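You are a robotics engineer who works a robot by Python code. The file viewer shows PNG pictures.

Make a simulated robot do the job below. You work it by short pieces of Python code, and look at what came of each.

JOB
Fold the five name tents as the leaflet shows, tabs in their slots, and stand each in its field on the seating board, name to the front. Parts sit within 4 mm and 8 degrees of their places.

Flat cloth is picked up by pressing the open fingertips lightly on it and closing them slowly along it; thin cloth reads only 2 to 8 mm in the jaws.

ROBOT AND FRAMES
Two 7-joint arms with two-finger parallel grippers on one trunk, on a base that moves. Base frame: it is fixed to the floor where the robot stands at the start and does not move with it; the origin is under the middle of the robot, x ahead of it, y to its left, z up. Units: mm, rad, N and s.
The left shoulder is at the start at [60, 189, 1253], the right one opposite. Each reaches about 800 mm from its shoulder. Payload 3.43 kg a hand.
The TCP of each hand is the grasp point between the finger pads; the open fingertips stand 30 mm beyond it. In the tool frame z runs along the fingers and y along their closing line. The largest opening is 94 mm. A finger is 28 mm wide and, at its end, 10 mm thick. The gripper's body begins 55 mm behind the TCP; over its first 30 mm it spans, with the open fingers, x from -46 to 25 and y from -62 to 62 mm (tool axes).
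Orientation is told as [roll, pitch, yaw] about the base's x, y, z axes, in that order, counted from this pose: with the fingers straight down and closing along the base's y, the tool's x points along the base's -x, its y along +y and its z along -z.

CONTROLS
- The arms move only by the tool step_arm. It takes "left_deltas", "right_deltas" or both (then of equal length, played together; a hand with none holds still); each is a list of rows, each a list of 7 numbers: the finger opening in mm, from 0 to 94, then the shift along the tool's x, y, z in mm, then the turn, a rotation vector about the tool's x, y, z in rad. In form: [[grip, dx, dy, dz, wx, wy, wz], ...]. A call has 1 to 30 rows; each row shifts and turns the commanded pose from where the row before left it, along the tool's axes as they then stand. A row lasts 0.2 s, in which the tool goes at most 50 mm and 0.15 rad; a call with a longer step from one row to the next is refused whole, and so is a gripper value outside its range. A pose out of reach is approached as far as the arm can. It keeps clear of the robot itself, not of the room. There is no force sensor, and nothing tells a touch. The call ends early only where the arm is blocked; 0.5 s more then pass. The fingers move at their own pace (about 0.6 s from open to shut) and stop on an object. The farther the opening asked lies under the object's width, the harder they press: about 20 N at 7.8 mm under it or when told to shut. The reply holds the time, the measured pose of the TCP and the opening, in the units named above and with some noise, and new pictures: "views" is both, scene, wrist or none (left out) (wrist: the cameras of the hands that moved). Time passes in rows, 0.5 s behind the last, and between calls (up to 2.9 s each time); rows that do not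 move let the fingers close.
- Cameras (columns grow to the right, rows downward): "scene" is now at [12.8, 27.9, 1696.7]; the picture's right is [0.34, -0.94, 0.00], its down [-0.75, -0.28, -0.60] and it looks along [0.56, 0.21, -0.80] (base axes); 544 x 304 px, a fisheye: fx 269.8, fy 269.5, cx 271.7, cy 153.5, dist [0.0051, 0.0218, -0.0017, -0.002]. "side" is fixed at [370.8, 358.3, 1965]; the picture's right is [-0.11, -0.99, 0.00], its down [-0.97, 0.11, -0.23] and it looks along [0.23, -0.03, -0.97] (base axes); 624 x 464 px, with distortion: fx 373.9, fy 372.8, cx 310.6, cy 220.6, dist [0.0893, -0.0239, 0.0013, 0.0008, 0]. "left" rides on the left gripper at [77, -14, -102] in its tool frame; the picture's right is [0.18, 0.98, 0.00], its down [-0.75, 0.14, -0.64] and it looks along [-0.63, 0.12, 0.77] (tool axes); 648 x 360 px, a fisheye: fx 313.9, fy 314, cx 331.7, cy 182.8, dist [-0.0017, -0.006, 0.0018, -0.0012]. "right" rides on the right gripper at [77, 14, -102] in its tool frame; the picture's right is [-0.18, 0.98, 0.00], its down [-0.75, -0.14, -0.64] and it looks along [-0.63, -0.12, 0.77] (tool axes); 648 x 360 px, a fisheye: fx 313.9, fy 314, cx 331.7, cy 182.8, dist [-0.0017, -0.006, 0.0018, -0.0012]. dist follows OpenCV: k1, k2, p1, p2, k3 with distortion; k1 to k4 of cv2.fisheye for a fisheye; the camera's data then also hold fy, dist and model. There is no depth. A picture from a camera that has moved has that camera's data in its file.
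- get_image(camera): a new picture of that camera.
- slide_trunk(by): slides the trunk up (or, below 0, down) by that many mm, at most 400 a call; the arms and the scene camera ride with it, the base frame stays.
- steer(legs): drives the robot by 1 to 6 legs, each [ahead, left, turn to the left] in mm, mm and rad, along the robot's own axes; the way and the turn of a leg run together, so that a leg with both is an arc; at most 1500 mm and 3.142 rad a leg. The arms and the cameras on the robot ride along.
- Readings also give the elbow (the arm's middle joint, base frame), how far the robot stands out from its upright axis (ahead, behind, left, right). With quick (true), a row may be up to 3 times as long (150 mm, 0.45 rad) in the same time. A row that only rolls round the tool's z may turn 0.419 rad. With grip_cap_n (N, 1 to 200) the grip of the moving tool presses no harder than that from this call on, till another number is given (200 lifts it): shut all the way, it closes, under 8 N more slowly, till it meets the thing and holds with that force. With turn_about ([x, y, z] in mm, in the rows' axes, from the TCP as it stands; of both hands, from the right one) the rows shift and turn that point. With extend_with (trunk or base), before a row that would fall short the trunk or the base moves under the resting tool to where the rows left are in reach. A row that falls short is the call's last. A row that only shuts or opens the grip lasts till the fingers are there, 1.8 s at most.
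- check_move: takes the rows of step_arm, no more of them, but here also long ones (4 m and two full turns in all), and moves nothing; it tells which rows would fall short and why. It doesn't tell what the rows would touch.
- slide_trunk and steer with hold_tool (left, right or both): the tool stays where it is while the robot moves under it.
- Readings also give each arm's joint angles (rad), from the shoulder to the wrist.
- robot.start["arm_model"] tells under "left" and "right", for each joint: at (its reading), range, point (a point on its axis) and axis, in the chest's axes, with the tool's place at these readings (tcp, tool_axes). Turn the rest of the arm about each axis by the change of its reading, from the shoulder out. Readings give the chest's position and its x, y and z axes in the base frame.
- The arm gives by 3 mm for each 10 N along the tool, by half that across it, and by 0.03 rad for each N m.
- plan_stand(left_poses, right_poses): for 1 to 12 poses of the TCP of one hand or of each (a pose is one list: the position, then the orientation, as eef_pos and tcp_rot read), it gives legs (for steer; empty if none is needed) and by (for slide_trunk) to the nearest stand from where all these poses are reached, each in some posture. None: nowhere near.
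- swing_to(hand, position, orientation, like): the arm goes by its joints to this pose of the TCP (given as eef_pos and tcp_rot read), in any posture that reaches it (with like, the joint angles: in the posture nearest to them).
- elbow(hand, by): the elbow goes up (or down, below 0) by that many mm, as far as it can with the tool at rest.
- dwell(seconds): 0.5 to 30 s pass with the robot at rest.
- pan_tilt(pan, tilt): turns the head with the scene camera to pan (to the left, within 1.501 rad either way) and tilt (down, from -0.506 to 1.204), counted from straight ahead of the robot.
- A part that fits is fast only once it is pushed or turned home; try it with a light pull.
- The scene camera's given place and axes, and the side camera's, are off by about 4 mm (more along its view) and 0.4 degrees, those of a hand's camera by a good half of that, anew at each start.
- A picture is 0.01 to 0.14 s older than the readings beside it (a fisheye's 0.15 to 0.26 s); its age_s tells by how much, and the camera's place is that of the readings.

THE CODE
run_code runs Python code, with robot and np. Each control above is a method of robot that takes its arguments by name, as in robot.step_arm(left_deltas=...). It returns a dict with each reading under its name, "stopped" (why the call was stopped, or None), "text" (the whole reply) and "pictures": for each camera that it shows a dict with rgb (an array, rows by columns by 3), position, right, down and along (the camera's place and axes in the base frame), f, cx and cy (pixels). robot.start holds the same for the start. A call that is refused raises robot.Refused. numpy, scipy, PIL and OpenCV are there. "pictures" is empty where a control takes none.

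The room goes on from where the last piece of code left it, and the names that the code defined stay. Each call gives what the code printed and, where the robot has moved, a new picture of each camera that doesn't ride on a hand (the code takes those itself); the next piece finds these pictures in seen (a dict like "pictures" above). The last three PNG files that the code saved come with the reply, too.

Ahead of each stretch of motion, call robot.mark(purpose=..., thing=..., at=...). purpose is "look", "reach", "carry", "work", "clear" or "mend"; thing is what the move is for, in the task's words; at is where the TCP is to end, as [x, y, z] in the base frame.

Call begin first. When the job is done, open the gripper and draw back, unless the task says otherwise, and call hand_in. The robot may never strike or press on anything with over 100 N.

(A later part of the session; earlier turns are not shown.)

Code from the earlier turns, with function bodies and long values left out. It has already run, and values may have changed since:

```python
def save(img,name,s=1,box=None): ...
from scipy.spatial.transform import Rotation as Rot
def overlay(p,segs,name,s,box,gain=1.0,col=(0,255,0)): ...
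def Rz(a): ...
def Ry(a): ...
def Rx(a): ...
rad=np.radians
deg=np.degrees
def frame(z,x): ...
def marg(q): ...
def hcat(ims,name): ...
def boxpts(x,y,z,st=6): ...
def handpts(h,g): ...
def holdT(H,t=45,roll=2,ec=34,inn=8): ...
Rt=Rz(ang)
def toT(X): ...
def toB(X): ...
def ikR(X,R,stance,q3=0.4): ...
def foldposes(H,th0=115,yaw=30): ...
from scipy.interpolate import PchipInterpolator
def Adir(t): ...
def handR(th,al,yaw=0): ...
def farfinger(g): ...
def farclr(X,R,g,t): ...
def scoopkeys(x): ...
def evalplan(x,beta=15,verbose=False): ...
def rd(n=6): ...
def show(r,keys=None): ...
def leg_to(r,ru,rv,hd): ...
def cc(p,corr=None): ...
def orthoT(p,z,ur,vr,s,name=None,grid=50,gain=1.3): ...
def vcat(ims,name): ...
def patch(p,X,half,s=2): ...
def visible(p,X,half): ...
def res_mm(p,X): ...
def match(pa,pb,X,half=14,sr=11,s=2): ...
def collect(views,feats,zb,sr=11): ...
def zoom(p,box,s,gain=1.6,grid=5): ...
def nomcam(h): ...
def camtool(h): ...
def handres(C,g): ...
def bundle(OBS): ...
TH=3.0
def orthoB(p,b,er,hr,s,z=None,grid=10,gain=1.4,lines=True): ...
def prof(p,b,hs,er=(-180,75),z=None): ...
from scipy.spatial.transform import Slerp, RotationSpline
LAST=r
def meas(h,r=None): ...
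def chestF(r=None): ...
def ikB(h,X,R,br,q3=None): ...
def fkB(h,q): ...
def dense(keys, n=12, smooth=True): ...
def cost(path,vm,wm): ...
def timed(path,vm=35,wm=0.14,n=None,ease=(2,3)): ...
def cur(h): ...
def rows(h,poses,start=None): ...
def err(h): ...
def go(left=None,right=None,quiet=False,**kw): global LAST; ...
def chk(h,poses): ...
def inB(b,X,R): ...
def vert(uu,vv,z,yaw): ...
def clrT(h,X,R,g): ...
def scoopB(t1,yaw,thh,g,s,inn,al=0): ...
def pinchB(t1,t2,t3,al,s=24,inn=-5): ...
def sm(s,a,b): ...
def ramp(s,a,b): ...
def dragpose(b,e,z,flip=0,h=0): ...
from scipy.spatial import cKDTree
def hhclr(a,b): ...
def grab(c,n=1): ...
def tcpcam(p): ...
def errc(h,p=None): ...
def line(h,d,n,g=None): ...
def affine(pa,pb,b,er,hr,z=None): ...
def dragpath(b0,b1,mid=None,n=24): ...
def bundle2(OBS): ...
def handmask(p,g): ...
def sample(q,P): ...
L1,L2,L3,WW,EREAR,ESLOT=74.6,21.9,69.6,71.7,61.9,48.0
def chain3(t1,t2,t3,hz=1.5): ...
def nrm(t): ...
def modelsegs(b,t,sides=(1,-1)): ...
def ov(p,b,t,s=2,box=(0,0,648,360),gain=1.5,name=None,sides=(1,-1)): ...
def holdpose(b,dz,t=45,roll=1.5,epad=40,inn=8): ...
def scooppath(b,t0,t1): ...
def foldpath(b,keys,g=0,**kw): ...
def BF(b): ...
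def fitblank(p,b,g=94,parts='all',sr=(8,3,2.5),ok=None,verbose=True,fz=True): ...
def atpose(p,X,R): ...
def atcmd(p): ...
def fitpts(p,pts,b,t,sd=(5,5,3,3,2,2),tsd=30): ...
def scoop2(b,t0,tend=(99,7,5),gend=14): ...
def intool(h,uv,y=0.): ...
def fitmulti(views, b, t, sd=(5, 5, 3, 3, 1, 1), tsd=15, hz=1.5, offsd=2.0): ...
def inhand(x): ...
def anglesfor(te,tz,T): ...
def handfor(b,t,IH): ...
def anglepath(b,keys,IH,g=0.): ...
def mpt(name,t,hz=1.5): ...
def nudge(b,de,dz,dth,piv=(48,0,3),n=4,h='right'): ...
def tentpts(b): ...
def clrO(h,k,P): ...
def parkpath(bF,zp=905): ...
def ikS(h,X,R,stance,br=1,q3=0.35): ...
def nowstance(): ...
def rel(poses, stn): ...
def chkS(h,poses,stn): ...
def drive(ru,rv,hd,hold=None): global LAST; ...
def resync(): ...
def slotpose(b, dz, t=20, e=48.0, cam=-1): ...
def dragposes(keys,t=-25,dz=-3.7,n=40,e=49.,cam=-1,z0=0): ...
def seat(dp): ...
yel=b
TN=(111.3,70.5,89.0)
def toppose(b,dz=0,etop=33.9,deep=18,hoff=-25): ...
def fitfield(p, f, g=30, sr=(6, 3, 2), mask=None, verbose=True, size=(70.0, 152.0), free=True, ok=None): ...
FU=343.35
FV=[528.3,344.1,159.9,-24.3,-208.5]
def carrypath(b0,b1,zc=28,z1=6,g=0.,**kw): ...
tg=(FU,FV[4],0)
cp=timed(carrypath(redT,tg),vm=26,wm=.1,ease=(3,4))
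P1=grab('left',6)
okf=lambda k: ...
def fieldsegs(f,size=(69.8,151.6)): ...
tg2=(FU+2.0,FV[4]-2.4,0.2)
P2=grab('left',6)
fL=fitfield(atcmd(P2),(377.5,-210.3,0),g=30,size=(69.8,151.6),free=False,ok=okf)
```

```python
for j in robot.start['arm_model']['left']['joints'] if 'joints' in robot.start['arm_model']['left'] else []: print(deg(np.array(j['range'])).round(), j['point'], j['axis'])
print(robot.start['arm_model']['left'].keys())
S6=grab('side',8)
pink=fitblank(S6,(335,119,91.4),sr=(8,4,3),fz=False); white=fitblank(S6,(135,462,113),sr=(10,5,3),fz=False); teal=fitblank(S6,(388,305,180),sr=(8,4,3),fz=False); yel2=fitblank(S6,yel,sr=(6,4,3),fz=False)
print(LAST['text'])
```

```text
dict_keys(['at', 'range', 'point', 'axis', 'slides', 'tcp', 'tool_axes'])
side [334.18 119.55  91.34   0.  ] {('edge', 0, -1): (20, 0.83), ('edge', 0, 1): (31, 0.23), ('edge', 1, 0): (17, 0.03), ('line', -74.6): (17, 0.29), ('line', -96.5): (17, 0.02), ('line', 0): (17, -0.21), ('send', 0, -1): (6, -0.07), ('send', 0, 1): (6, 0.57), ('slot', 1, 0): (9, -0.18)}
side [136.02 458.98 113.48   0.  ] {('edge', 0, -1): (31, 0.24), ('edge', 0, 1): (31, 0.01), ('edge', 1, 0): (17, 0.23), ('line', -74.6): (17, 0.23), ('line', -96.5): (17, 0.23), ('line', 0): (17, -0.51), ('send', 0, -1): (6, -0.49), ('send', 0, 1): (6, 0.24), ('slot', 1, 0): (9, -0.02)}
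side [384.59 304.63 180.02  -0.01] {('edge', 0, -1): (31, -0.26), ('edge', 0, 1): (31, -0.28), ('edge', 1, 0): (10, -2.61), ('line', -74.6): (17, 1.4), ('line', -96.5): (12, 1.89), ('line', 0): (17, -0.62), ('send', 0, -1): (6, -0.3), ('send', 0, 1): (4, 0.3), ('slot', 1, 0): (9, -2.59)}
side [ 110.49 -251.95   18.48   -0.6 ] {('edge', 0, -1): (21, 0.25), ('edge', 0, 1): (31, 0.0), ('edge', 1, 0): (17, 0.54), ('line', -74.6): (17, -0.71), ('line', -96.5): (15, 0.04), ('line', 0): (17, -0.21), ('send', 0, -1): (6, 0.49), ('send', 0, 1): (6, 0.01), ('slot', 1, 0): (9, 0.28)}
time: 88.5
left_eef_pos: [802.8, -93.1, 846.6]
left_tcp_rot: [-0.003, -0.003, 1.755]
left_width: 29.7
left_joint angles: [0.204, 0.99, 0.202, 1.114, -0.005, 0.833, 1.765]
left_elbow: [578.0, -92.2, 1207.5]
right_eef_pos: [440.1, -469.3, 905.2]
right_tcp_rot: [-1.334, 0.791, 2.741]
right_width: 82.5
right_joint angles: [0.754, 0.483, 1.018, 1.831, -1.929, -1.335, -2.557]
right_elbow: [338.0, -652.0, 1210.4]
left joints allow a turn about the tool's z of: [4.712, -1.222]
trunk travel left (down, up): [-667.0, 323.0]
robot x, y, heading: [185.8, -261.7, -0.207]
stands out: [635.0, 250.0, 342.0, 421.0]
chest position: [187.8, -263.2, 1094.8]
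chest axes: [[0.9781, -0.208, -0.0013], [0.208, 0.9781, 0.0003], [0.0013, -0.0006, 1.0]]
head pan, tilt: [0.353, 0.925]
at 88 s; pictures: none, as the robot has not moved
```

```python
am=robot.start['arm_model']['left']; print(deg(np.array(am['range'])).round()); print(deg(np.array(robot.start['arm_model']['right']['range'])).round())
for n in ['b','bL','bR','bF','H','IH']: print(n,globals().get(n))
RNG=deg(np.array(am['range']))
def qpath(poses,stn,q3=0.25,br=1,h='left'):
    Q=[]
    for k in poses:
        q=ikS(h,k[0],k[1],stn,br,q3); Q.append(np.full(7,np.nan) if q is None else deg(q))
    return np.array(Q)
for Hv in (0,100):
  for stn in [(-258,194+Hv,-22.3,1093),(-258,100+Hv,-22.3,1093),(-258,Hv,-22.3,1093),nowstance()]:
    for t,cam in ((20,-1),(30,-1),(-25,-1),(-35,-1)):
        dp,bs=dragposes([pink[:3],(200,(119+Hv)/2+5,42),(78,Hv,-15)],t,-3.5,9,48,cam)
        Q=qpath(dp,stn); print(Hv,np.round(stn[:2]),t,cam,'q5',Q[:,4].round(),'q6',Q[:,5].round(),'q7',Q[[0,4,-1],6].round(),'q4max',np.nanmax(Q[:,3]).round())
```

```text
[[-129.  129.]
 [ -18.  155.]
 [ -26.   95.]
 [   2.  147.]
 [-164.  164.]
 [-115.   55.]
 [-172.  172.]]
[[-129.  129.]
 [ -18.  155.]
 [ -26.   95.]
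 [   2.  147.]
 [-164.  164.]
 [-115.   55.]
 [-172.  172.]]
b (np.float64(112.48632684764982), np.float64(-253.1674177300857), np.float64(18.14869505372468), np.float64(-0.5989663704905314))
bL (np.float64(81.03887259295938), np.float64(0.017581403891413962), np.float64(-15.04144520086323), np.float64(-0.3623901967111577))
bR (np.float64(82.78878240158288), np.float64(-1.7679370757015949), np.float64(-13.579362557797126), np.float64(-1.1100515096109966))
bF None
H (72, 50)
IH (array([18.84, -3.39, -0.45]), array([[ 0.82, -0.09,  0.56],
       [-0.56, -0.  ,  0.83],
       [ 0.08,  1.  ,  0.05]]))
0 [-258  194] 20 -1 q5 [-21. -25. -30. -36. -43. -51. -60. -70. -80.] q6 [58. 49. 42. 35. 30. 25. 21. 18. 14.] q7 [132. 123. 123.] q4max 99.0
0 [-258  194] 30 -1 q5 [ -26.  -32.  -38.  -46.  -56.  -68.  -82.  -97. -113.] q6 [71. 60. 51. 43. 37. 32. 29. 26. 24.] q7 [135. 139. 160.] q4max 104.0
0 [-258  194] -25 -1 q5 [45. 43. 39. 35. 31. 27. 23. 19. 15.] q6 [36. 39. 42. 45. 48. 52. 55. 59. 64.] q7 [64. 41. 24.] q4max 76.0
0 [-258  194] -35 -1 q5 [59. 53. 47. 41. 36. 31. 26. 22. 17.] q6 [41. 46. 50. 55. 59. 64. 69. 75. 81.] q7 [48. 36. 23.] q4max 75.0
0 [-258  100] 20 -1 q5 [ -26.  -33.  -41.  -53.  -68.  -87. -107. -125. -139.] q6 [47. 39. 31. 25. 21. 18. 17. 18. 18.] q7 [129. 139. 176.] q4max 118.0
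0 [-258  100] 30 -1 q5 [ -33.  -41.  -52.  -65.  -82. -100. -117. -132. -144.] q6 [57. 47. 39. 33. 30. 29. 30. 32. 34.] q7 [ 136.  158. -173.] q4max 123.0
0 [-258  100] -25 -1 q5 [43. 40. 36. 33. 29. 25. 21. 17. 13.] q6 [38. 41. 42. 44. 45. 47. 48. 49. 50.] q7 [55. 30. 14.] q4max 84.0
0 [-258  100] -35 -1 q5 [53. 47. 42. 36. 31. 27. 22. 18. 14.] q6 [46. 50. 53. 56. 58. 60. 62. 64. 66.] q7 [43. 27. 13.] q4max 76.0
0 [-258    0] 20 -1 q5 [ -32.  -42.  -56.  -78. -105. -129. -147. -158. -166.] q6 [40. 31. 24. 19. 18. 20. 24. 28. 32.] q7 [ 124.  163. -171.] q4max 133.0
0 [-258    0] 30 -1 q5 [ -41.  -53.  -70.  -92. -114. -132. -146. -156. -164.] q6 [48. 39. 32. 29. 30. 34. 39. 46. 51.] q7 [ 134.  178. -167.] q4max 138.0
0 [-258    0] -25 -1 q5 [36. 33. 30. 26. 23. 19. 16. 12.  9.] q6 [44. 46. 46. 46. 46. 45. 44. 42. 40.] q7 [50. 22.  6.] q4max 99.0
0 [-258    0] -35 -1 q5 [43. 38. 34. 29. 24. 20. 16. 12.  9.] q6 [53. 56. 58. 60. 60. 59. 59. 57. 56.] q7 [42. 20.  5.] q4max 88.0
0 [-257. -293.] 20 -1 q5 [ -29.  -36.  -48.  -81. -154.  173.  160.  152.  147.] q6 [40. 27. 16.  8.  8. 14. 20. 26. 30.] q7 [ 85. 163. 159.] q4max 133.0
0 [-257. -293.] 30 -1 q5 [ -48.  -67.  -99. -139. -167.  175.  162.  150.  140.] q6 [39. 26. 20. 20. 26. 33. 39. 42. 43.] q7 [105. 178. 154.] q4max 136.0
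0 [-257. -293.] -25 -1 q5 [ nan  nan  nan   8.   3.  -2.  -7. -14. -24.] q6 [nan nan nan 78. 69. 61. 52. 43. 33.] q7 [nan  5. -9.] q4max 107.0
0 [-257. -293.] -35 -1 q5 [ nan  nan  nan  nan   4.  -2.  -8. -14. -23.] q6 [nan nan nan nan 92. 79. 69. 58. 47.] q7 [nan  6. -9.] q4max 98.0
100 [-258  294] 20 -1 q5 [ nan -19. -24. -29. -35. -42. -52. -64. -80.] q6 [nan 65. 54. 45. 37. 30. 24. 19. 14.] q7 [ nan 118. 123.] q4max 99.0
100 [-258  294] 30 -1 q5 [  nan  -25.  -31.  -38.  -46.  -58.  -73.  -91. -113.] q6 [nan 82. 64. 53. 44. 36. 30. 26. 24.] q7 [ nan 131. 160.] q4max 104.0
100 [-258  294] -25 -1 q5 [41. 41. 38. 35. 31. 27. 23. 19. 15.] q6 [36. 39. 43. 47. 51. 54. 58. 61. 64.] q7 [80. 48. 24.] q4max 67.0
100 [-258  294] -35 -1 q5 [60. 55. 49. 43. 37. 32. 27. 22. 17.] q6 [38. 44. 50. 55. 61. 67. 72. 77. 81.] q7 [60. 43. 23.] q4max 67.0
100 [-258  200] 20 -1 q5 [ -20.  -25.  -32.  -41.  -53.  -70.  -93. -118. -139.] q6 [59. 48. 39. 32. 25. 20. 17. 17. 18.] q7 [132. 129. 176.] q4max 118.0
100 [-258  200] 30 -1 q5 [ -26.  -32.  -40.  -51.  -66.  -86. -108. -128. -144.] q6 [73. 59. 48. 40. 33. 29. 28. 30. 34.] q7 [ 135.  147. -173.] q4max 123.0
100 [-258  200] -25 -1 q5 [45. 43. 39. 35. 31. 26. 22. 18. 13.] q6 [36. 39. 42. 44. 46. 48. 49. 50. 50.] q7 [65. 36. 14.] q4max 83.0
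100 [-258  200] -35 -1 q5 [59. 53. 46. 40. 34. 29. 24. 19. 14.] q6 [41. 46. 50. 55. 58. 61. 64. 65. 66.] q7 [49. 32. 13.] q4max 74.0
100 [-258  100] 20 -1 q5 [ -26.  -34.  -45.  -61.  -86. -115. -139. -155. -166.] q6 [47. 37. 29. 22. 18. 18. 22. 27. 32.] q7 [ 129.  151. -171.] q4max 133.0
100 [-258  100] 30 -1 q5 [ -33.  -42.  -55.  -74.  -98. -121. -140. -153. -164.] q6 [57. 46. 37. 31. 29. 31. 36. 44. 51.] q7 [ 136.  169. -167.] q4max 138.0
100 [-258  100] -25 -1 q5 [43. 39. 35. 31. 26. 22. 17. 13.  9.] q6 [38. 41. 43. 45. 45. 45. 44. 43. 40.] q7 [55. 26.  6.] q4max 99.0
100 [-258  100] -35 -1 q5 [53. 46. 40. 34. 28. 23. 18. 13.  9.] q6 [46. 50. 54. 57. 59. 59. 59. 58. 56.] q7 [43. 23.  5.] q4max 88.0
100 [-257. -293.] 20 -1 q5 [ -29.  -34.  -41.  -55. -138.  145.  130.  119.  108.] q6 [40. 28. 18.  8.  2.  7. 13. 17. 19.] q7 [  85.  142. -175.] q4max 118.0
100 [-257. -293.] 30 -1 q5 [ -48.  -65.  -95. -138. -173.  164.  145.  128.  110.] q6 [39. 26. 18. 17. 20. 25. 29. 31. 31.] q7 [105. 178. 175.] q4max 120.0
100 [-257. -293.] -25 -1 q5 [ nan  nan  nan  nan   1.  -4. -10. -18. -29.] q6 [nan nan nan nan 80. 70. 60. 50. 39.] q7 [ nan   3. -20.] q4max 97.0
100 [-257. -293.] -35 -1 q5 [ nan  nan  nan  nan  nan  -5. -11. -19. -30.] q6 [nan nan nan nan nan 94. 78. 65. 52.] q7 [ nan  nan -18.] q4max 88.0
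at 88 s; pictures: none, as the robot has not moved
```

```python
stD=(-258,150,-22.3,1094)
Hp=(78,20,-15)
def carkeys(b0,b1,n=9):
    # turn in step with the travel along the card, about the slot line's middle
    s0=np.array(b0[:2])+48*np.array([np.cos(rad(b0[2])),np.sin(rad(b0[2]))]); s1=np.array(b1[:2])+48*np.array([np.cos(rad(b1[2])),np.sin(rad(b1[2]))])
    th=np.linspace(b0[2],b1[2],200); e=np.c_[np.cos(rad(th)),np.sin(rad(th))]; h=np.c_[-e[:,1],e[:,0]]
    a=np.linalg.solve(np.c_[e.mean(0),h.mean(0)],s1-s0); print('along,across',a,'R',a[0]/rad(b1[2]-b0[2]))
    v=a[0]*e+a[1]*h; S=s0+np.r_[[[0,0]],np.cumsum((v[1:]+v[:-1])/2,0)/199]; S+=np.linspace(0,1,200)[:,None]*(s1-S[-1])
    return [tuple(S[i]-48*e[i])+(th[i],) for i in np.linspace(0,199,n).round().astype(int)]
ks=carkeys(pink,Hp); print(np.round(ks))
dp,bs=dragposes(ks,20,-3.2,12,46.5,-1); Q=qpath(dp,stD); print(Q.round())
hov=slotpose(pink,105,20,46.5,-1)+(76.,)
hr=rel([hov],stD)[0]; print(toT(hr[0]))
X,R,g=cur('left')
path=[(X,R,56.),(X+[0,0,25],R,58.),(X+Rt@[-6,-5,62],R,66.),hr]
pp=[(X,R,44.),(X,R,56.)]+timed(dense(path),vm=28,wm=.12,ease=(1,3)); print(len(pp))
print([round(clrO('left',k,tentpts(tg2))) for k in pp[1:]])
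chk('left',pp)
```

```text
along,across [-305.3     3.74] R 164.4934525249252
[[334. 120.  91.]
 [319.  83.  78.]
 [296.  50.  65.]
 [266.  24.  51.]
 [230.   5.  38.]
 [193.  -4.  25.]
 [153.  -5.  12.]
 [114.   3.  -2.]
 [ 78.  20. -15.]]
[[  -1.   63.   14.   61.  -23.   52.  131.]
 [  -5.   63.   14.   61.  -25.   51.  126.]
 [  -8.   63.   14.   63.  -27.   48.  122.]
 [ -11.   61.   14.   66.  -29.   44.  118.]
 [ -15.   60.   14.   70.  -32.   40.  115.]
 [ -18.   58.   14.   75.  -35.   36.  113.]
 [ -21.   56.   14.   80.  -40.   31.  112.]
 [ -24.   54.   14.   86.  -47.   26.  113.]
 [ -26.   52.   14.   93.  -57.   21.  117.]
 [ -29.   50.   14.   99.  -73.   17.  127.]
 [ -31.   48.   14.  106.  -97.   15.  144.]
 [ -33.   47.   14.  113. -125.   16.  165.]]
[ 334.5  -274.3   901.98]
10
[3, 2, 18, 41, 43, 40, 39, 37, 36]
left left hand would fall short: row 8, 9 (row 8: joint 6 at its end (1 is at the shoulder); short by 10.0 mm and 0.052 rad; another posture of the arm reaches the last pose; with extend_with the robot looks for a place from which the rows are in reach)
at 88 s; pictures: scene, side
```

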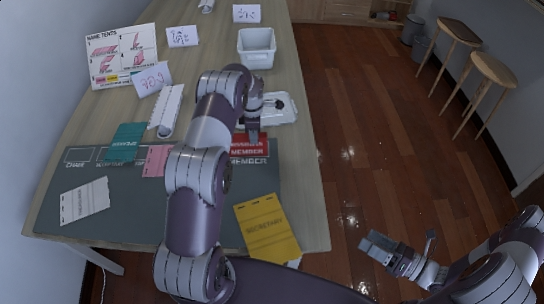

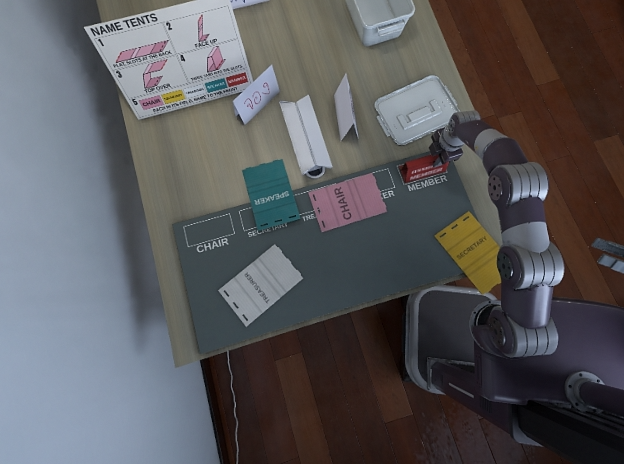

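```python
hov=slotpose(pink,100,4,46.5,-1)+(76.,)
hr=rel([hov],stD)[0]; print(toT(hr[0]), qpath([hov],stD).round())
X,R,g=cur('left')
path=[(X,R,56.),(X+[0,0,25],R,58.),(X+Rt@[-8,-7,44],R,66.),hr]
pp=[(X,R,46.),(X,R,56.)]+timed(dense(path),vm=24,wm=.12,ease=(1,2)); print(len(pp))
print([round(clrO('left',k,tentpts(tg2))) for k in pp[1:]])
r=robot.check_move(left_deltas=rows('left',pp)); print(r['text'])
if 'every row' in r['text']:
    robot.mark(purpose='clear',thing='MEMBER name tent',at=[float(x) for x in hr[0]])
    go(left=pp)
    P3=grab('left',6); save(P3['rgb'],'a.png',2)
```

```text
[ 334.3  -265.32  894.91] [[  6.  45.  14.  74.  -5.  48. 111.]]
8
[3, 2, 12, 27, 30, 31, 31]
every row is in reach
left at [ 333.35 -266.51  896.2 ] err [-0.95 -1.19  1.29] [ 0.13 -0.23 -0.07] w 76.1 q [  6.  44.  15.  76.  -5.  47. 111.] t 91.0
at 91 s; pictures: scene, side, a.png
```

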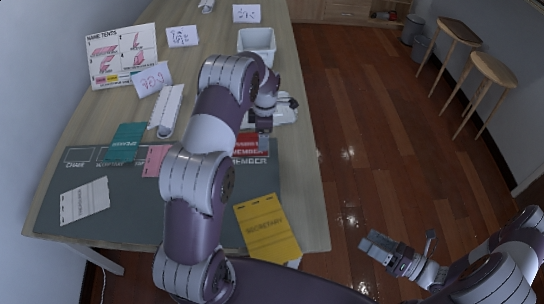

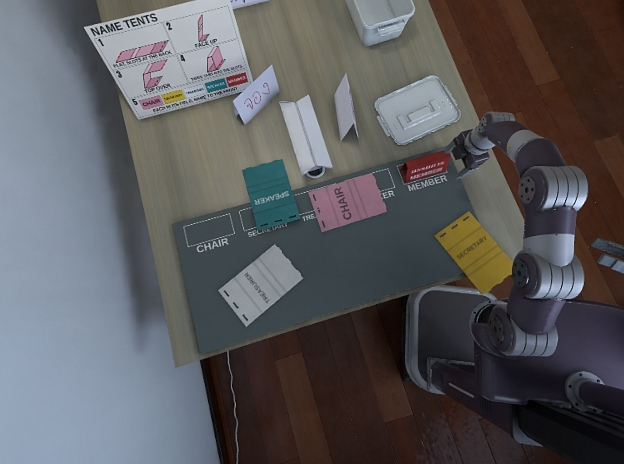

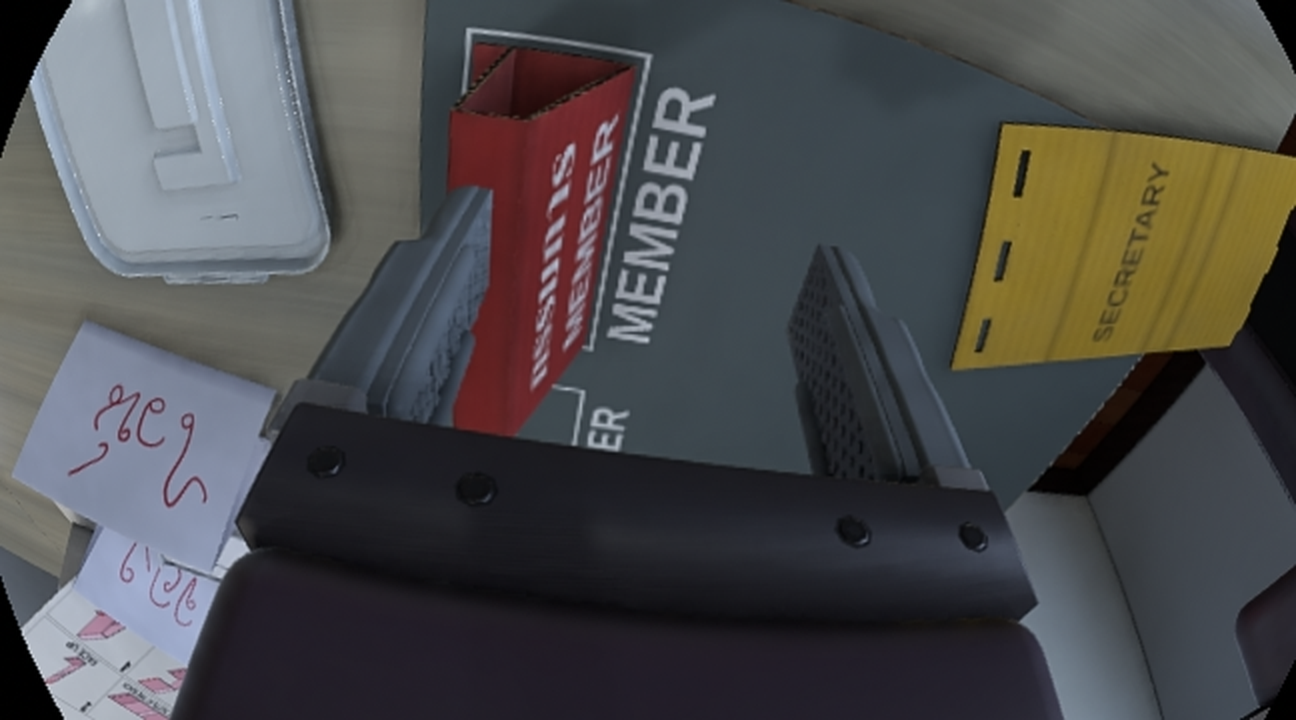

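```python
robot.mark(purpose='reach',thing='CHAIR name tent blank',at=[float(x) for x in slotpose(pink,0,20,46.5,-1)[0]])
drive(-258,150,-22.3)
P4=grab('left',6); save(P4['rgb'],'a.png',2)
pk=fitblank(atcmd(P4),pink,g=76); pk2=fitblank(P4,pink,g=76)
```

```text
stopped None stance [-257.2  148.4  -22.3 1095.4] t 93.8
left [331.28 175.5  896.35] [  6.  44.  14.  75.  -5.  47. 111.]
right [-46.31 -99.1  904.71] [  43.   28.   58.  105. -111.  -76. -147.]
left [335.95 116.8   91.4    0.39] {('edge', 0, -1): (4, 0.04), ('edge', 0, 1): (8, -0.01), ('edge', 1, 0): (17, 0.07), ('send', 0, -1): (6, 0.24), ('send', 0, 1): (6, 0.24), ('slot', 1, 0): (9, -0.22)}
left [335.98 116.81  91.42   0.46] {('edge', 0, -1): (4, 0.05), ('edge', 0, 1): (8, 0.01), ('edge', 1, 0): (17, 0.05), ('send', 0, -1): (6, 0.27), ('send', 0, 1): (6, 0.21), ('slot', 1, 0): (9, -0.22)}
at 94 s; pictures: scene, side, a.png
```

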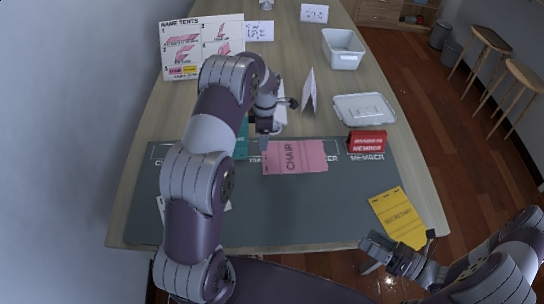

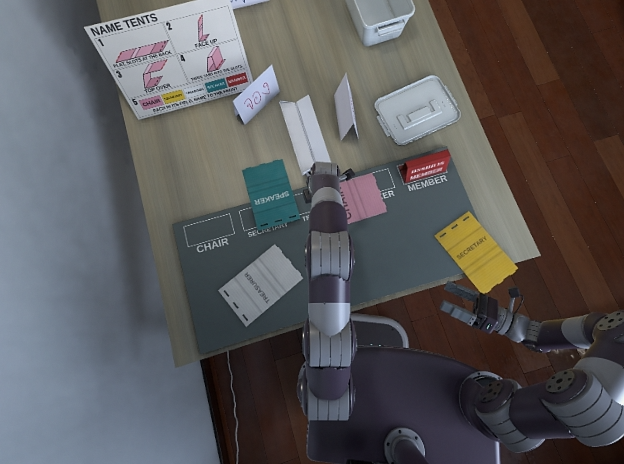

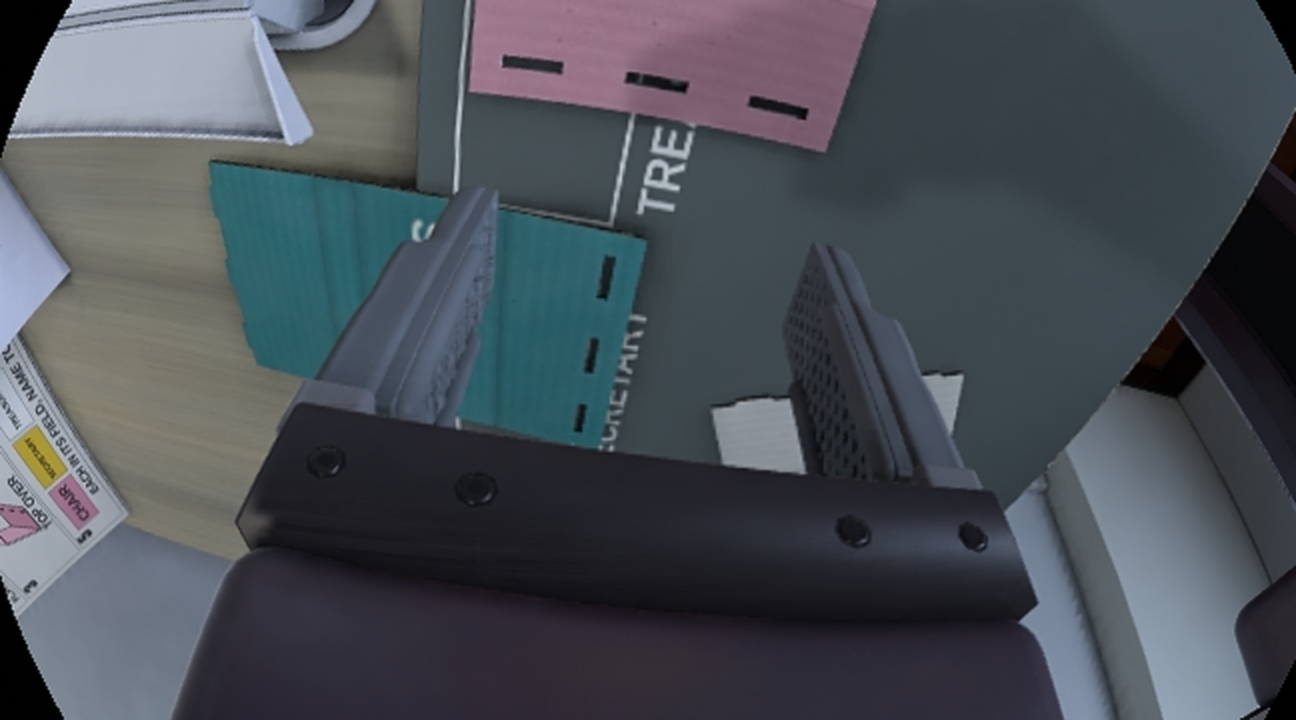

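```python
def blankpts(b,st=5):
    O,Rb=BF(b[:3]); return boxpts((-L1-L2-L3,EREAR),(-WW,WW),(0,TH),st)@Rb.T+O
def handcloud(h,k=None):
    k=k or cur(h); return np.vstack(handpts(h,k[2]))@k[1].T+k[0]
def blend(b0,b1,w=.35,n=9):
    ks=np.array(carkeys(b0,b1,n)); s=np.linspace(0,1,n)[:,None]; E=lambda k:48*np.c_[np.cos(rad(k[:,2])),np.sin(rad(k[:,2]))]
    S=ks[:,:2]+E(ks); S=(1-w)*S+w*(S[0]+s*(S[-1]-S[0])); return np.c_[S-E(ks),ks[:,2]]
Hp=(78,30,-15)
ks=blend(pk[:3],Hp); dp,bs=dragposes(ks,20,-3.2,24,46.5,-1)
print(qpath(dp,nowstance())[::3].round())
for nm,P in (('yel',blankpts(yel)),('white',blankpts(white)),('teal',blankpts(teal)),('red',tentpts(tg2))):
    T=cKDTree(P); print(nm,round(min(T.query(blankpts(tuple(b)))[0].min() for b in bs)))
print('hands',min(clrO('left',k,handcloud('right')) for k in dp))
hv=slotpose(pk[:3],6,20,46.5,-1)+(76.,)
X,R,g=cur('left'); mid=slotpose(pk[:3],45,12,48,-1)+(76.,)
pp=timed(dense([cur('left'),mid,hv]),vm=30,wm=.1,ease=(1,3)); print(len(pp))
r=robot.check_move(left_deltas=rows('left',pp+dp[::2])); print(r['text'])
```

```text
along,across [-297.76   16.77] R 160.34280746927988
[[  -1.   64.   14.   60.  -23.   53.  131.]
 [  -6.   62.   14.   66.  -27.   47.  125.]
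 [ -10.   59.   14.   72.  -31.   41.  121.]
 [ -14.   57.   14.   79.  -37.   35.  119.]
 [ -19.   54.   14.   86.  -45.   28.  118.]
 [ -23.   52.   14.   94.  -57.   22.  122.]
 [ -27.   49.   14.  102.  -78.   17.  134.]
 [ -30.   47.   14.  110. -109.   15.  155.]]
yel 32
white 143
teal 53
red 43
hands 90.15785391751763
6
every row is in reach
at 94 s; pictures: scene, side
```

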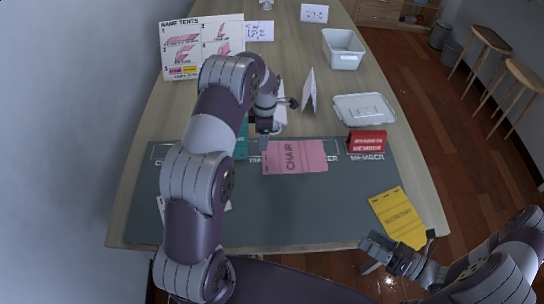

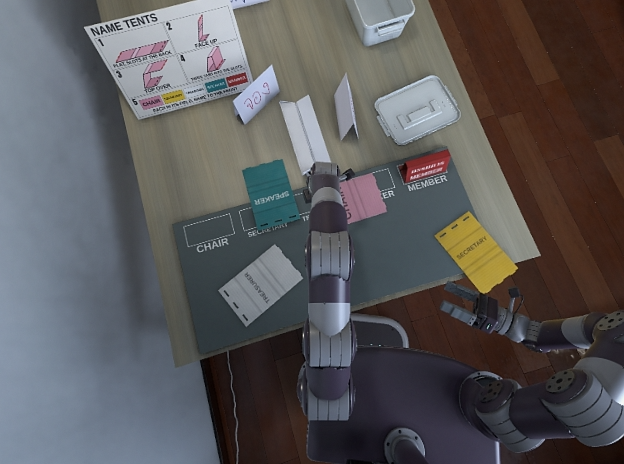

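```python
go(left=pp)
P5=grab('left',6); pk=fitblank(atcmd(P5),pk,g=76); print(errc('left',P5))
ov(atcmd(P5),pk,(0,0,0),2.4,name='a.png',gain=1.2)
```

```text
left at [336.4  167.09 801.  ] err [ 1.66  0.91 -1.18] [-0.12  0.16  0.06] w 76.1 q [ -1.  63.  14.  61. -22.  53. 130.] t 96.2
left [336.6  117.13  91.39   1.92] {('edge', 0, -1): (8, 1.25), ('edge', 0, 1): (12, 0.04), ('edge', 1, 0): (9, -0.2), ('line', 0): (10, 0.24), ('send', 0, -1): (2, -0.7), ('send', 0, 1): (2, 0.92), ('slot', 1, 0): (3, -0.48)}
(array([ 0.71,  1.44, -2.52]), array([-0.32,  0.2 ,  0.14]), array([0., 0., 0.]))
at 96 s; pictures: scene, side, a.png
```

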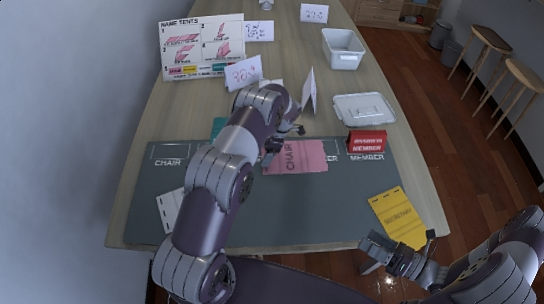

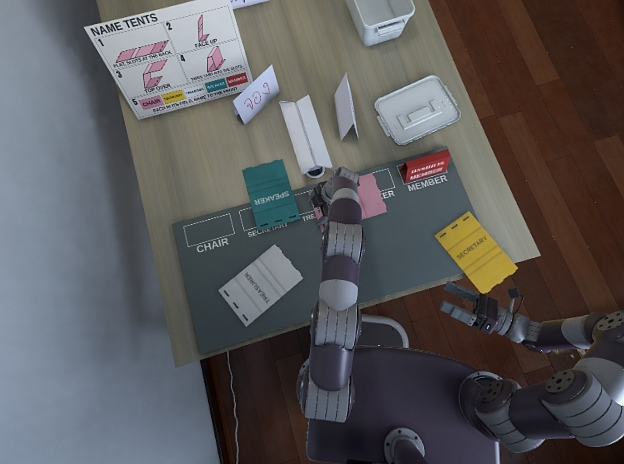

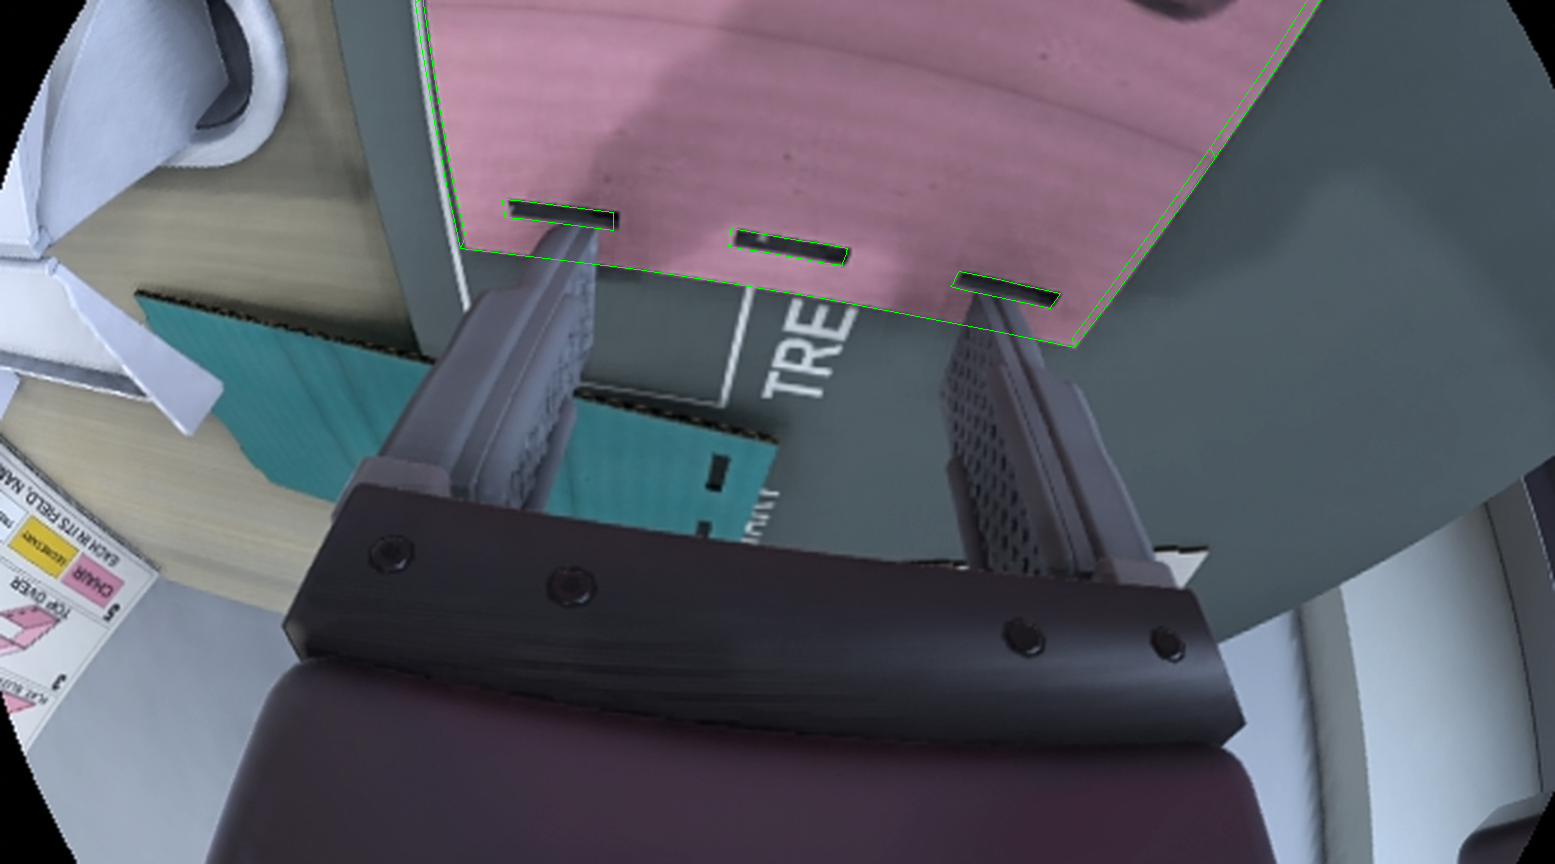

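```python
ks=blend(pk[:3],Hp); dp,bs=dragposes(ks,20,-3.2,40,46.5,-1)
dp=[(X+[0,0,0.6*(1-i/39)],R,g) for i,(X,R,g) in enumerate(dp)]
pp=seat(dp)[1:]+timed(dp,vm=14,wm=.11); print(len(pp))
robot.mark(purpose='carry',thing='CHAIR name tent blank',at=[float(x) for x in dp[-1][0]])
go(left=pp)
P6=grab('left',6); pk2=fitblank(atcmd(P6),Hp,g=76); print(errc('left',P6))
ov(atcmd(P6),Hp,(0,0,0),2.4,name='a.png',gain=1.2)
```

```text
along,across [-298.6    16.91] R 160.80555160977298
25
left at [125.13  18.84 794.  ] err [-0.58  1.62  1.02] [-0.01 -0.05 -0.28] w 75.8 q [-32.  19.  62.  83. -87.  12. 124.] t 101.8
left [ 77.96  28.29 -14.93  -1.67] {('edge', 0, -1): (8, 0.0), ('edge', 0, 1): (12, 0.02), ('edge', 1, 0): (9, 0.02), ('line', 0): (12, 0.01), ('send', 0, -1): (2, 0.25), ('send', 0, 1): (2, -0.0), ('slot', 1, 0): (3, -0.24)}
(array([-0.48,  1.16,  0.59]), array([-0.02,  0.01, -0.03]), array([0., 0., 0.]))
at 102 s; pictures: scene, side, a.png
```

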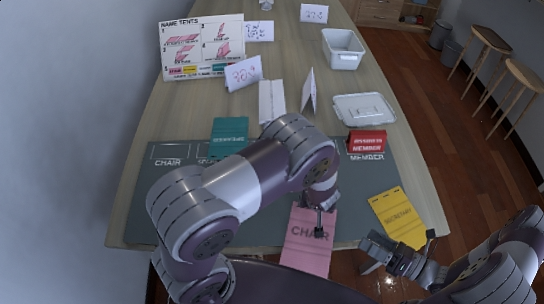

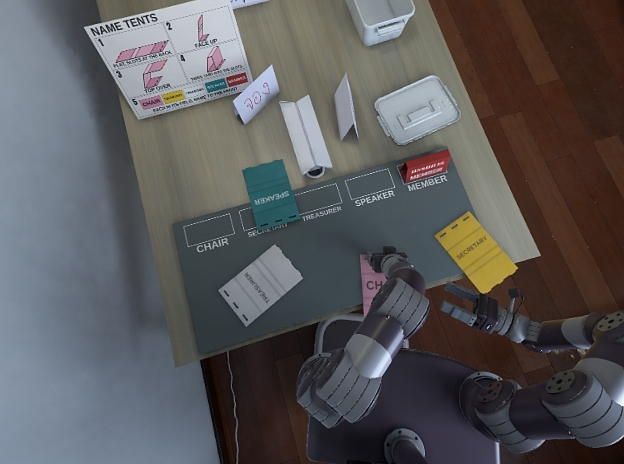

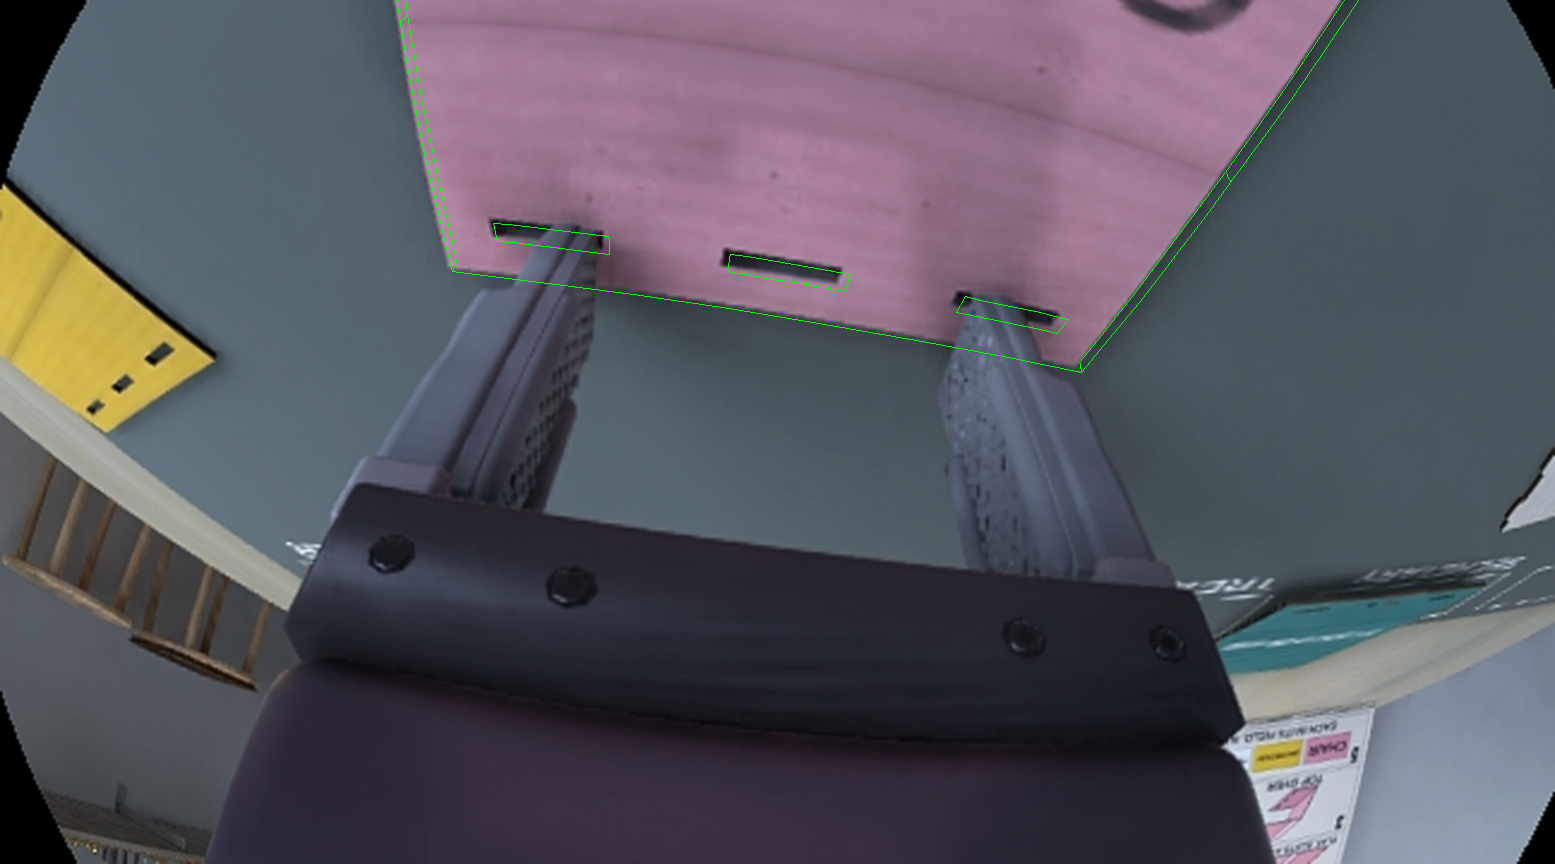

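```python
b=(pk2[0]-0.3,pk2[1]+1.0,pk2[2]); stF=(-304,b[1]+194,-22.3,1094)
hp=holdpose(b,22)+(94.,); print(qpath([hp],stF).round(), toT(hp[0]))
hr=rel([hp],stF)[0]; X,R,g=cur('left')
def viapath(k0,k1,up=12,zc=25,n=40):
    # swing the tool's axis and its heading together, rising first
    X0,R0_,g0=k0; X1,R1,g1=k1; out=[]
    sl=Slerp([0,1],Rot.from_matrix([R0_,R1]))
    for s in np.linspace(0,1,n):
        f=ramp(s,.08,1); out.append((X0+(X1-X0)*f+[0,0,up*min(1,s/.1)*(1-f)+zc*np.sin(np.pi*f)],sl(f).as_matrix(),g0+(g1-g0)*ramp(s,.2,.9)))
    return out
vp=viapath(cur('left'),hr,zc=8); pp=timed(vp,vm=25,wm=.145,ease=(1,2)); print(len(pp)); print(qpath(pp,nowstance()).round()); print([round(clrT('left',*k)) for k in pp]); print(min(clrO('left',k,handcloud('right')) for k in pp))
r=robot.check_move(left_deltas=rows('left',pp)); print(r['text'])
```

```text
[[ 1. 56. 14. 88. 77. 46. 27.]] [180.73  79.45 817.68]
15
[[ -31.   44.   14.  115. -128.   15.  167.]
 [ -28.   43.   14.  113. -124.    9.  167.]
 [ -25.   43.   14.  111. -113.    3.  159.]
 [ -22.   43.   14.  108.   35.    3.   15.]
 [ -19.   43.   14.  106.   48.    8.    7.]
 [ -16.   44.   14.  104.   52.   14.    7.]
 [ -14.   45.   14.  101.   55.   19.    9.]
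 [ -11.   46.   14.   99.   58.   23.   11.]
 [  -9.   48.   14.   97.   61.   28.   14.]
 [  -6.   49.   14.   95.   64.   32.   16.]
 [  -4.   51.   14.   93.   67.   36.   19.]
 [  -2.   53.   14.   91.   70.   40.   22.]
 [  -1.   54.   14.   90.   73.   43.   25.]
 [   0.   56.   14.   89.   76.   45.   26.]
 [   1.   56.   14.   88.   77.   46.   27.]]
[8, 9, 10, 11, 13, 13, 13, 13, 13, 14, 16, 18, 20, 22, 24]
83.8105431943354
left hand would fall short: row 6, 7, 8, 9, 10, 11, 12, 13, 14 (row 6: joint 7 at its end (1 is at the shoulder); short by 8.0 mm and 0.122 rad; another posture of the arm reaches the last pose; with extend_with the robot looks for a place from which the rows are in reach)
at 102 s; pictures: scene, side
```

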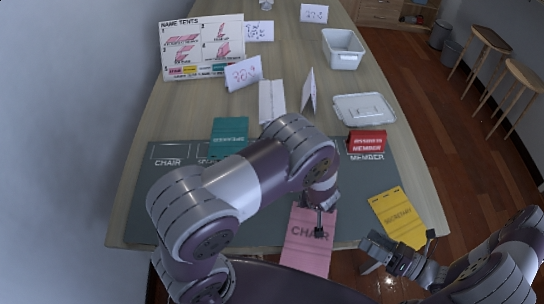

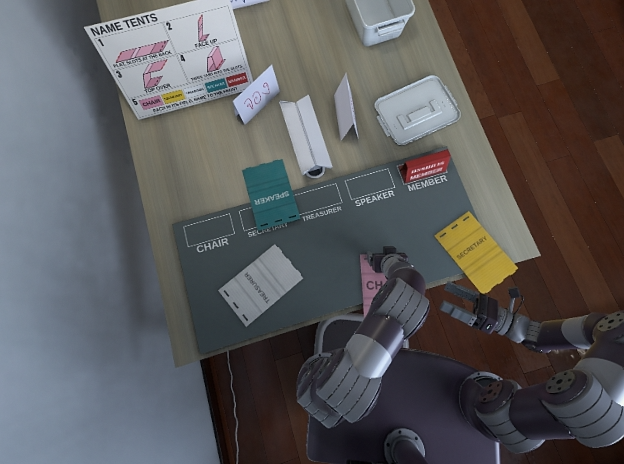

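```python
def toholdpath(b,hr,tm=-6,n=50,zc=10):
    O,Rb=BF(b); X0,R0_,g0=cur('left'); X1,R1,g1=hr; out=[]
    f=lambda ks,vs:PchipInterpolator(ks,vs)
    te=f([0,.08,.45,1],[20,20,tm,0]); th=f([0,.25,1],[0,0,45]); yw=f([0,.1,1],[0,0,90])
    def Rof(s): return Rb@Ry(-rad(te(s)))@Rx(-rad(th(s)))@Rz(rad(yw(s)))@frame([0,0,-1],[-1,0,0])
    d0=Rot.from_matrix(R0_@Rof(0).T).as_rotvec(); d1=Rot.from_matrix(R1@Rof(1).T).as_rotvec()
    if max(np.linalg.norm(d0),np.linalg.norm(d1))>.08: print('ends',deg(d0),deg(d1))
    for s in np.linspace(0,1,n):
        k=ramp(s,.06,.9); out.append((X0+(X1-X0)*k+[0,0,12*min(1,s/.08)*(1-k)+zc*np.sin(np.pi*k)],Rot.from_rotvec(d0*(1-s)+d1*s).as_matrix()@Rof(s),g0+(g1-g0)*ramp(s,.2,.9)))
    return out
for tm in (0,-6):
    pp=timed(toholdpath(b,hr,tm),vm=25,wm=.145,ease=(1,2)); print(len(pp)); print(qpath(pp,nowstance(),q3=.6)[:,4:].round().T); print([round(clrT('left',*k)) for k in pp]); print(min(clrO('left',k,handcloud('right')) for k in pp))
    r=robot.check_move(left_deltas=rows('left',pp)); print(r['text'])
```

```text
16
[[-115.  -51.   -9.    4.   12.   20.   28.   37.   45.   51.   57.   62.   67.   71.   73.   74.]
 [  14.   10.   18.   25.   26.   26.   27.   28.   29.   31.   34.   37.   40.   43.   46.   47.]
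 [ 153.   87.   45.   36.   34.   32.   29.   26.   24.   23.   24.   25.   27.   29.   31.   32.]]
[9, 16, 21, 25, 24, 21, 18, 15, 13, 11, 11, 12, 14, 18, 22, 24]
86.0034842312476
every row is in reach
16
[[-115.  -48.   -7.    4.   10.   16.   22.   29.   36.   42.   49.   56.   62.   68.   72.   74.]
 [  14.   10.   19.   30.   35.   35.   35.   36.   36.   37.   38.   40.   42.   44.   46.   47.]
 [ 153.   83.   43.   33.   32.   33.   33.   33.   32.   32.   31.   31.   31.   31.   32.   32.]]
[9, 15, 20, 24, 25, 24, 21, 19, 16, 14, 14, 14, 16, 19, 22, 24]
85.95619171401275
every row is in reach
at 102 s; pictures: scene, side
```

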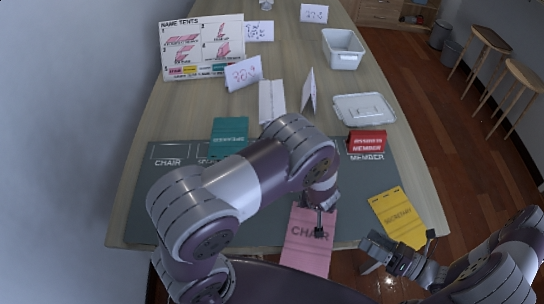

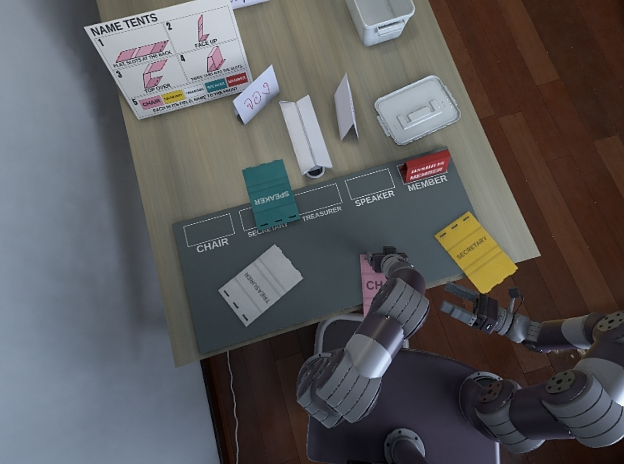

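```python
vp=toholdpath(b,hr,-2); X,R,g=cur('left')
pp=[(X+[0,0,5],R,g)]+timed(vp,vm=25,wm=.145,ease=(1,2))
robot.mark(purpose='reach',thing='base panel of the CHAIR blank',at=[float(x) for x in holdpose(b,0)[0]])
go(left=pp)
drive(*stF[:3])
P7=grab('left',6); bL=fitblank(atcmd(P7),b); S7=grab('side',6); print(fitblank(S7,b,fz=False,ok=lambda f:f[2]<0))
ov(atcmd(P7),bL,(0,0,0),2.4,name='a.png',gain=1.2)
```

```text
left at [225.73   7.48 819.4 ] err [-0.13  2.64  0.02] [-0.1   0.07  0.01] w 93.9 q [  1.  67.  -7. 102.  79.  46.  24.] t 105.9
stopped None stance [-304.1  223.7  -22.3 1095.6] t 107.3
left [180.89  82.85 819.23] [  1.  67.  -7. 102.  79.  46.  24.]
right [-92.61 -23.23 905.01] [  43.   28.   58.  105. -111.  -76. -147.]
left [ 76.4   33.59 -15.1    1.49] {('edge', 0, -1): (25, 0.22), ('edge', 0, 1): (20, 0.23), ('edge', 1, 0): (16, -0.19), ('line', -74.6): (17, 0.49), ('line', -96.5): (17, 0.0), ('line', 0): (11, 0.03), ('send', 0, -1): (6, 0.06), ('send', 0, 1): (6, 0.19), ('slot', 1, 0): (9, -0.44)}
side [ 76.95  30.13 -15.56  -0.  ] {('edge', 0, -1): (31, -0.03), ('edge', 1, 0): (8, 0.12), ('line', -74.6): (8, 0.37), ('line', -96.5): (8, -1.39), ('line', 0): (8, -0.01), ('send', 0, -1): (2, -1.3), ('send', 0, 1): (4, -0.2), ('slot', 1, 0): (4, -0.89)}
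(np.float64(76.94518185218338), np.float64(30.12562932558502), np.float64(-15.556072378816951), np.float64(-0.00035726163832929377))
at 107 s; pictures: scene, side, a.png
```

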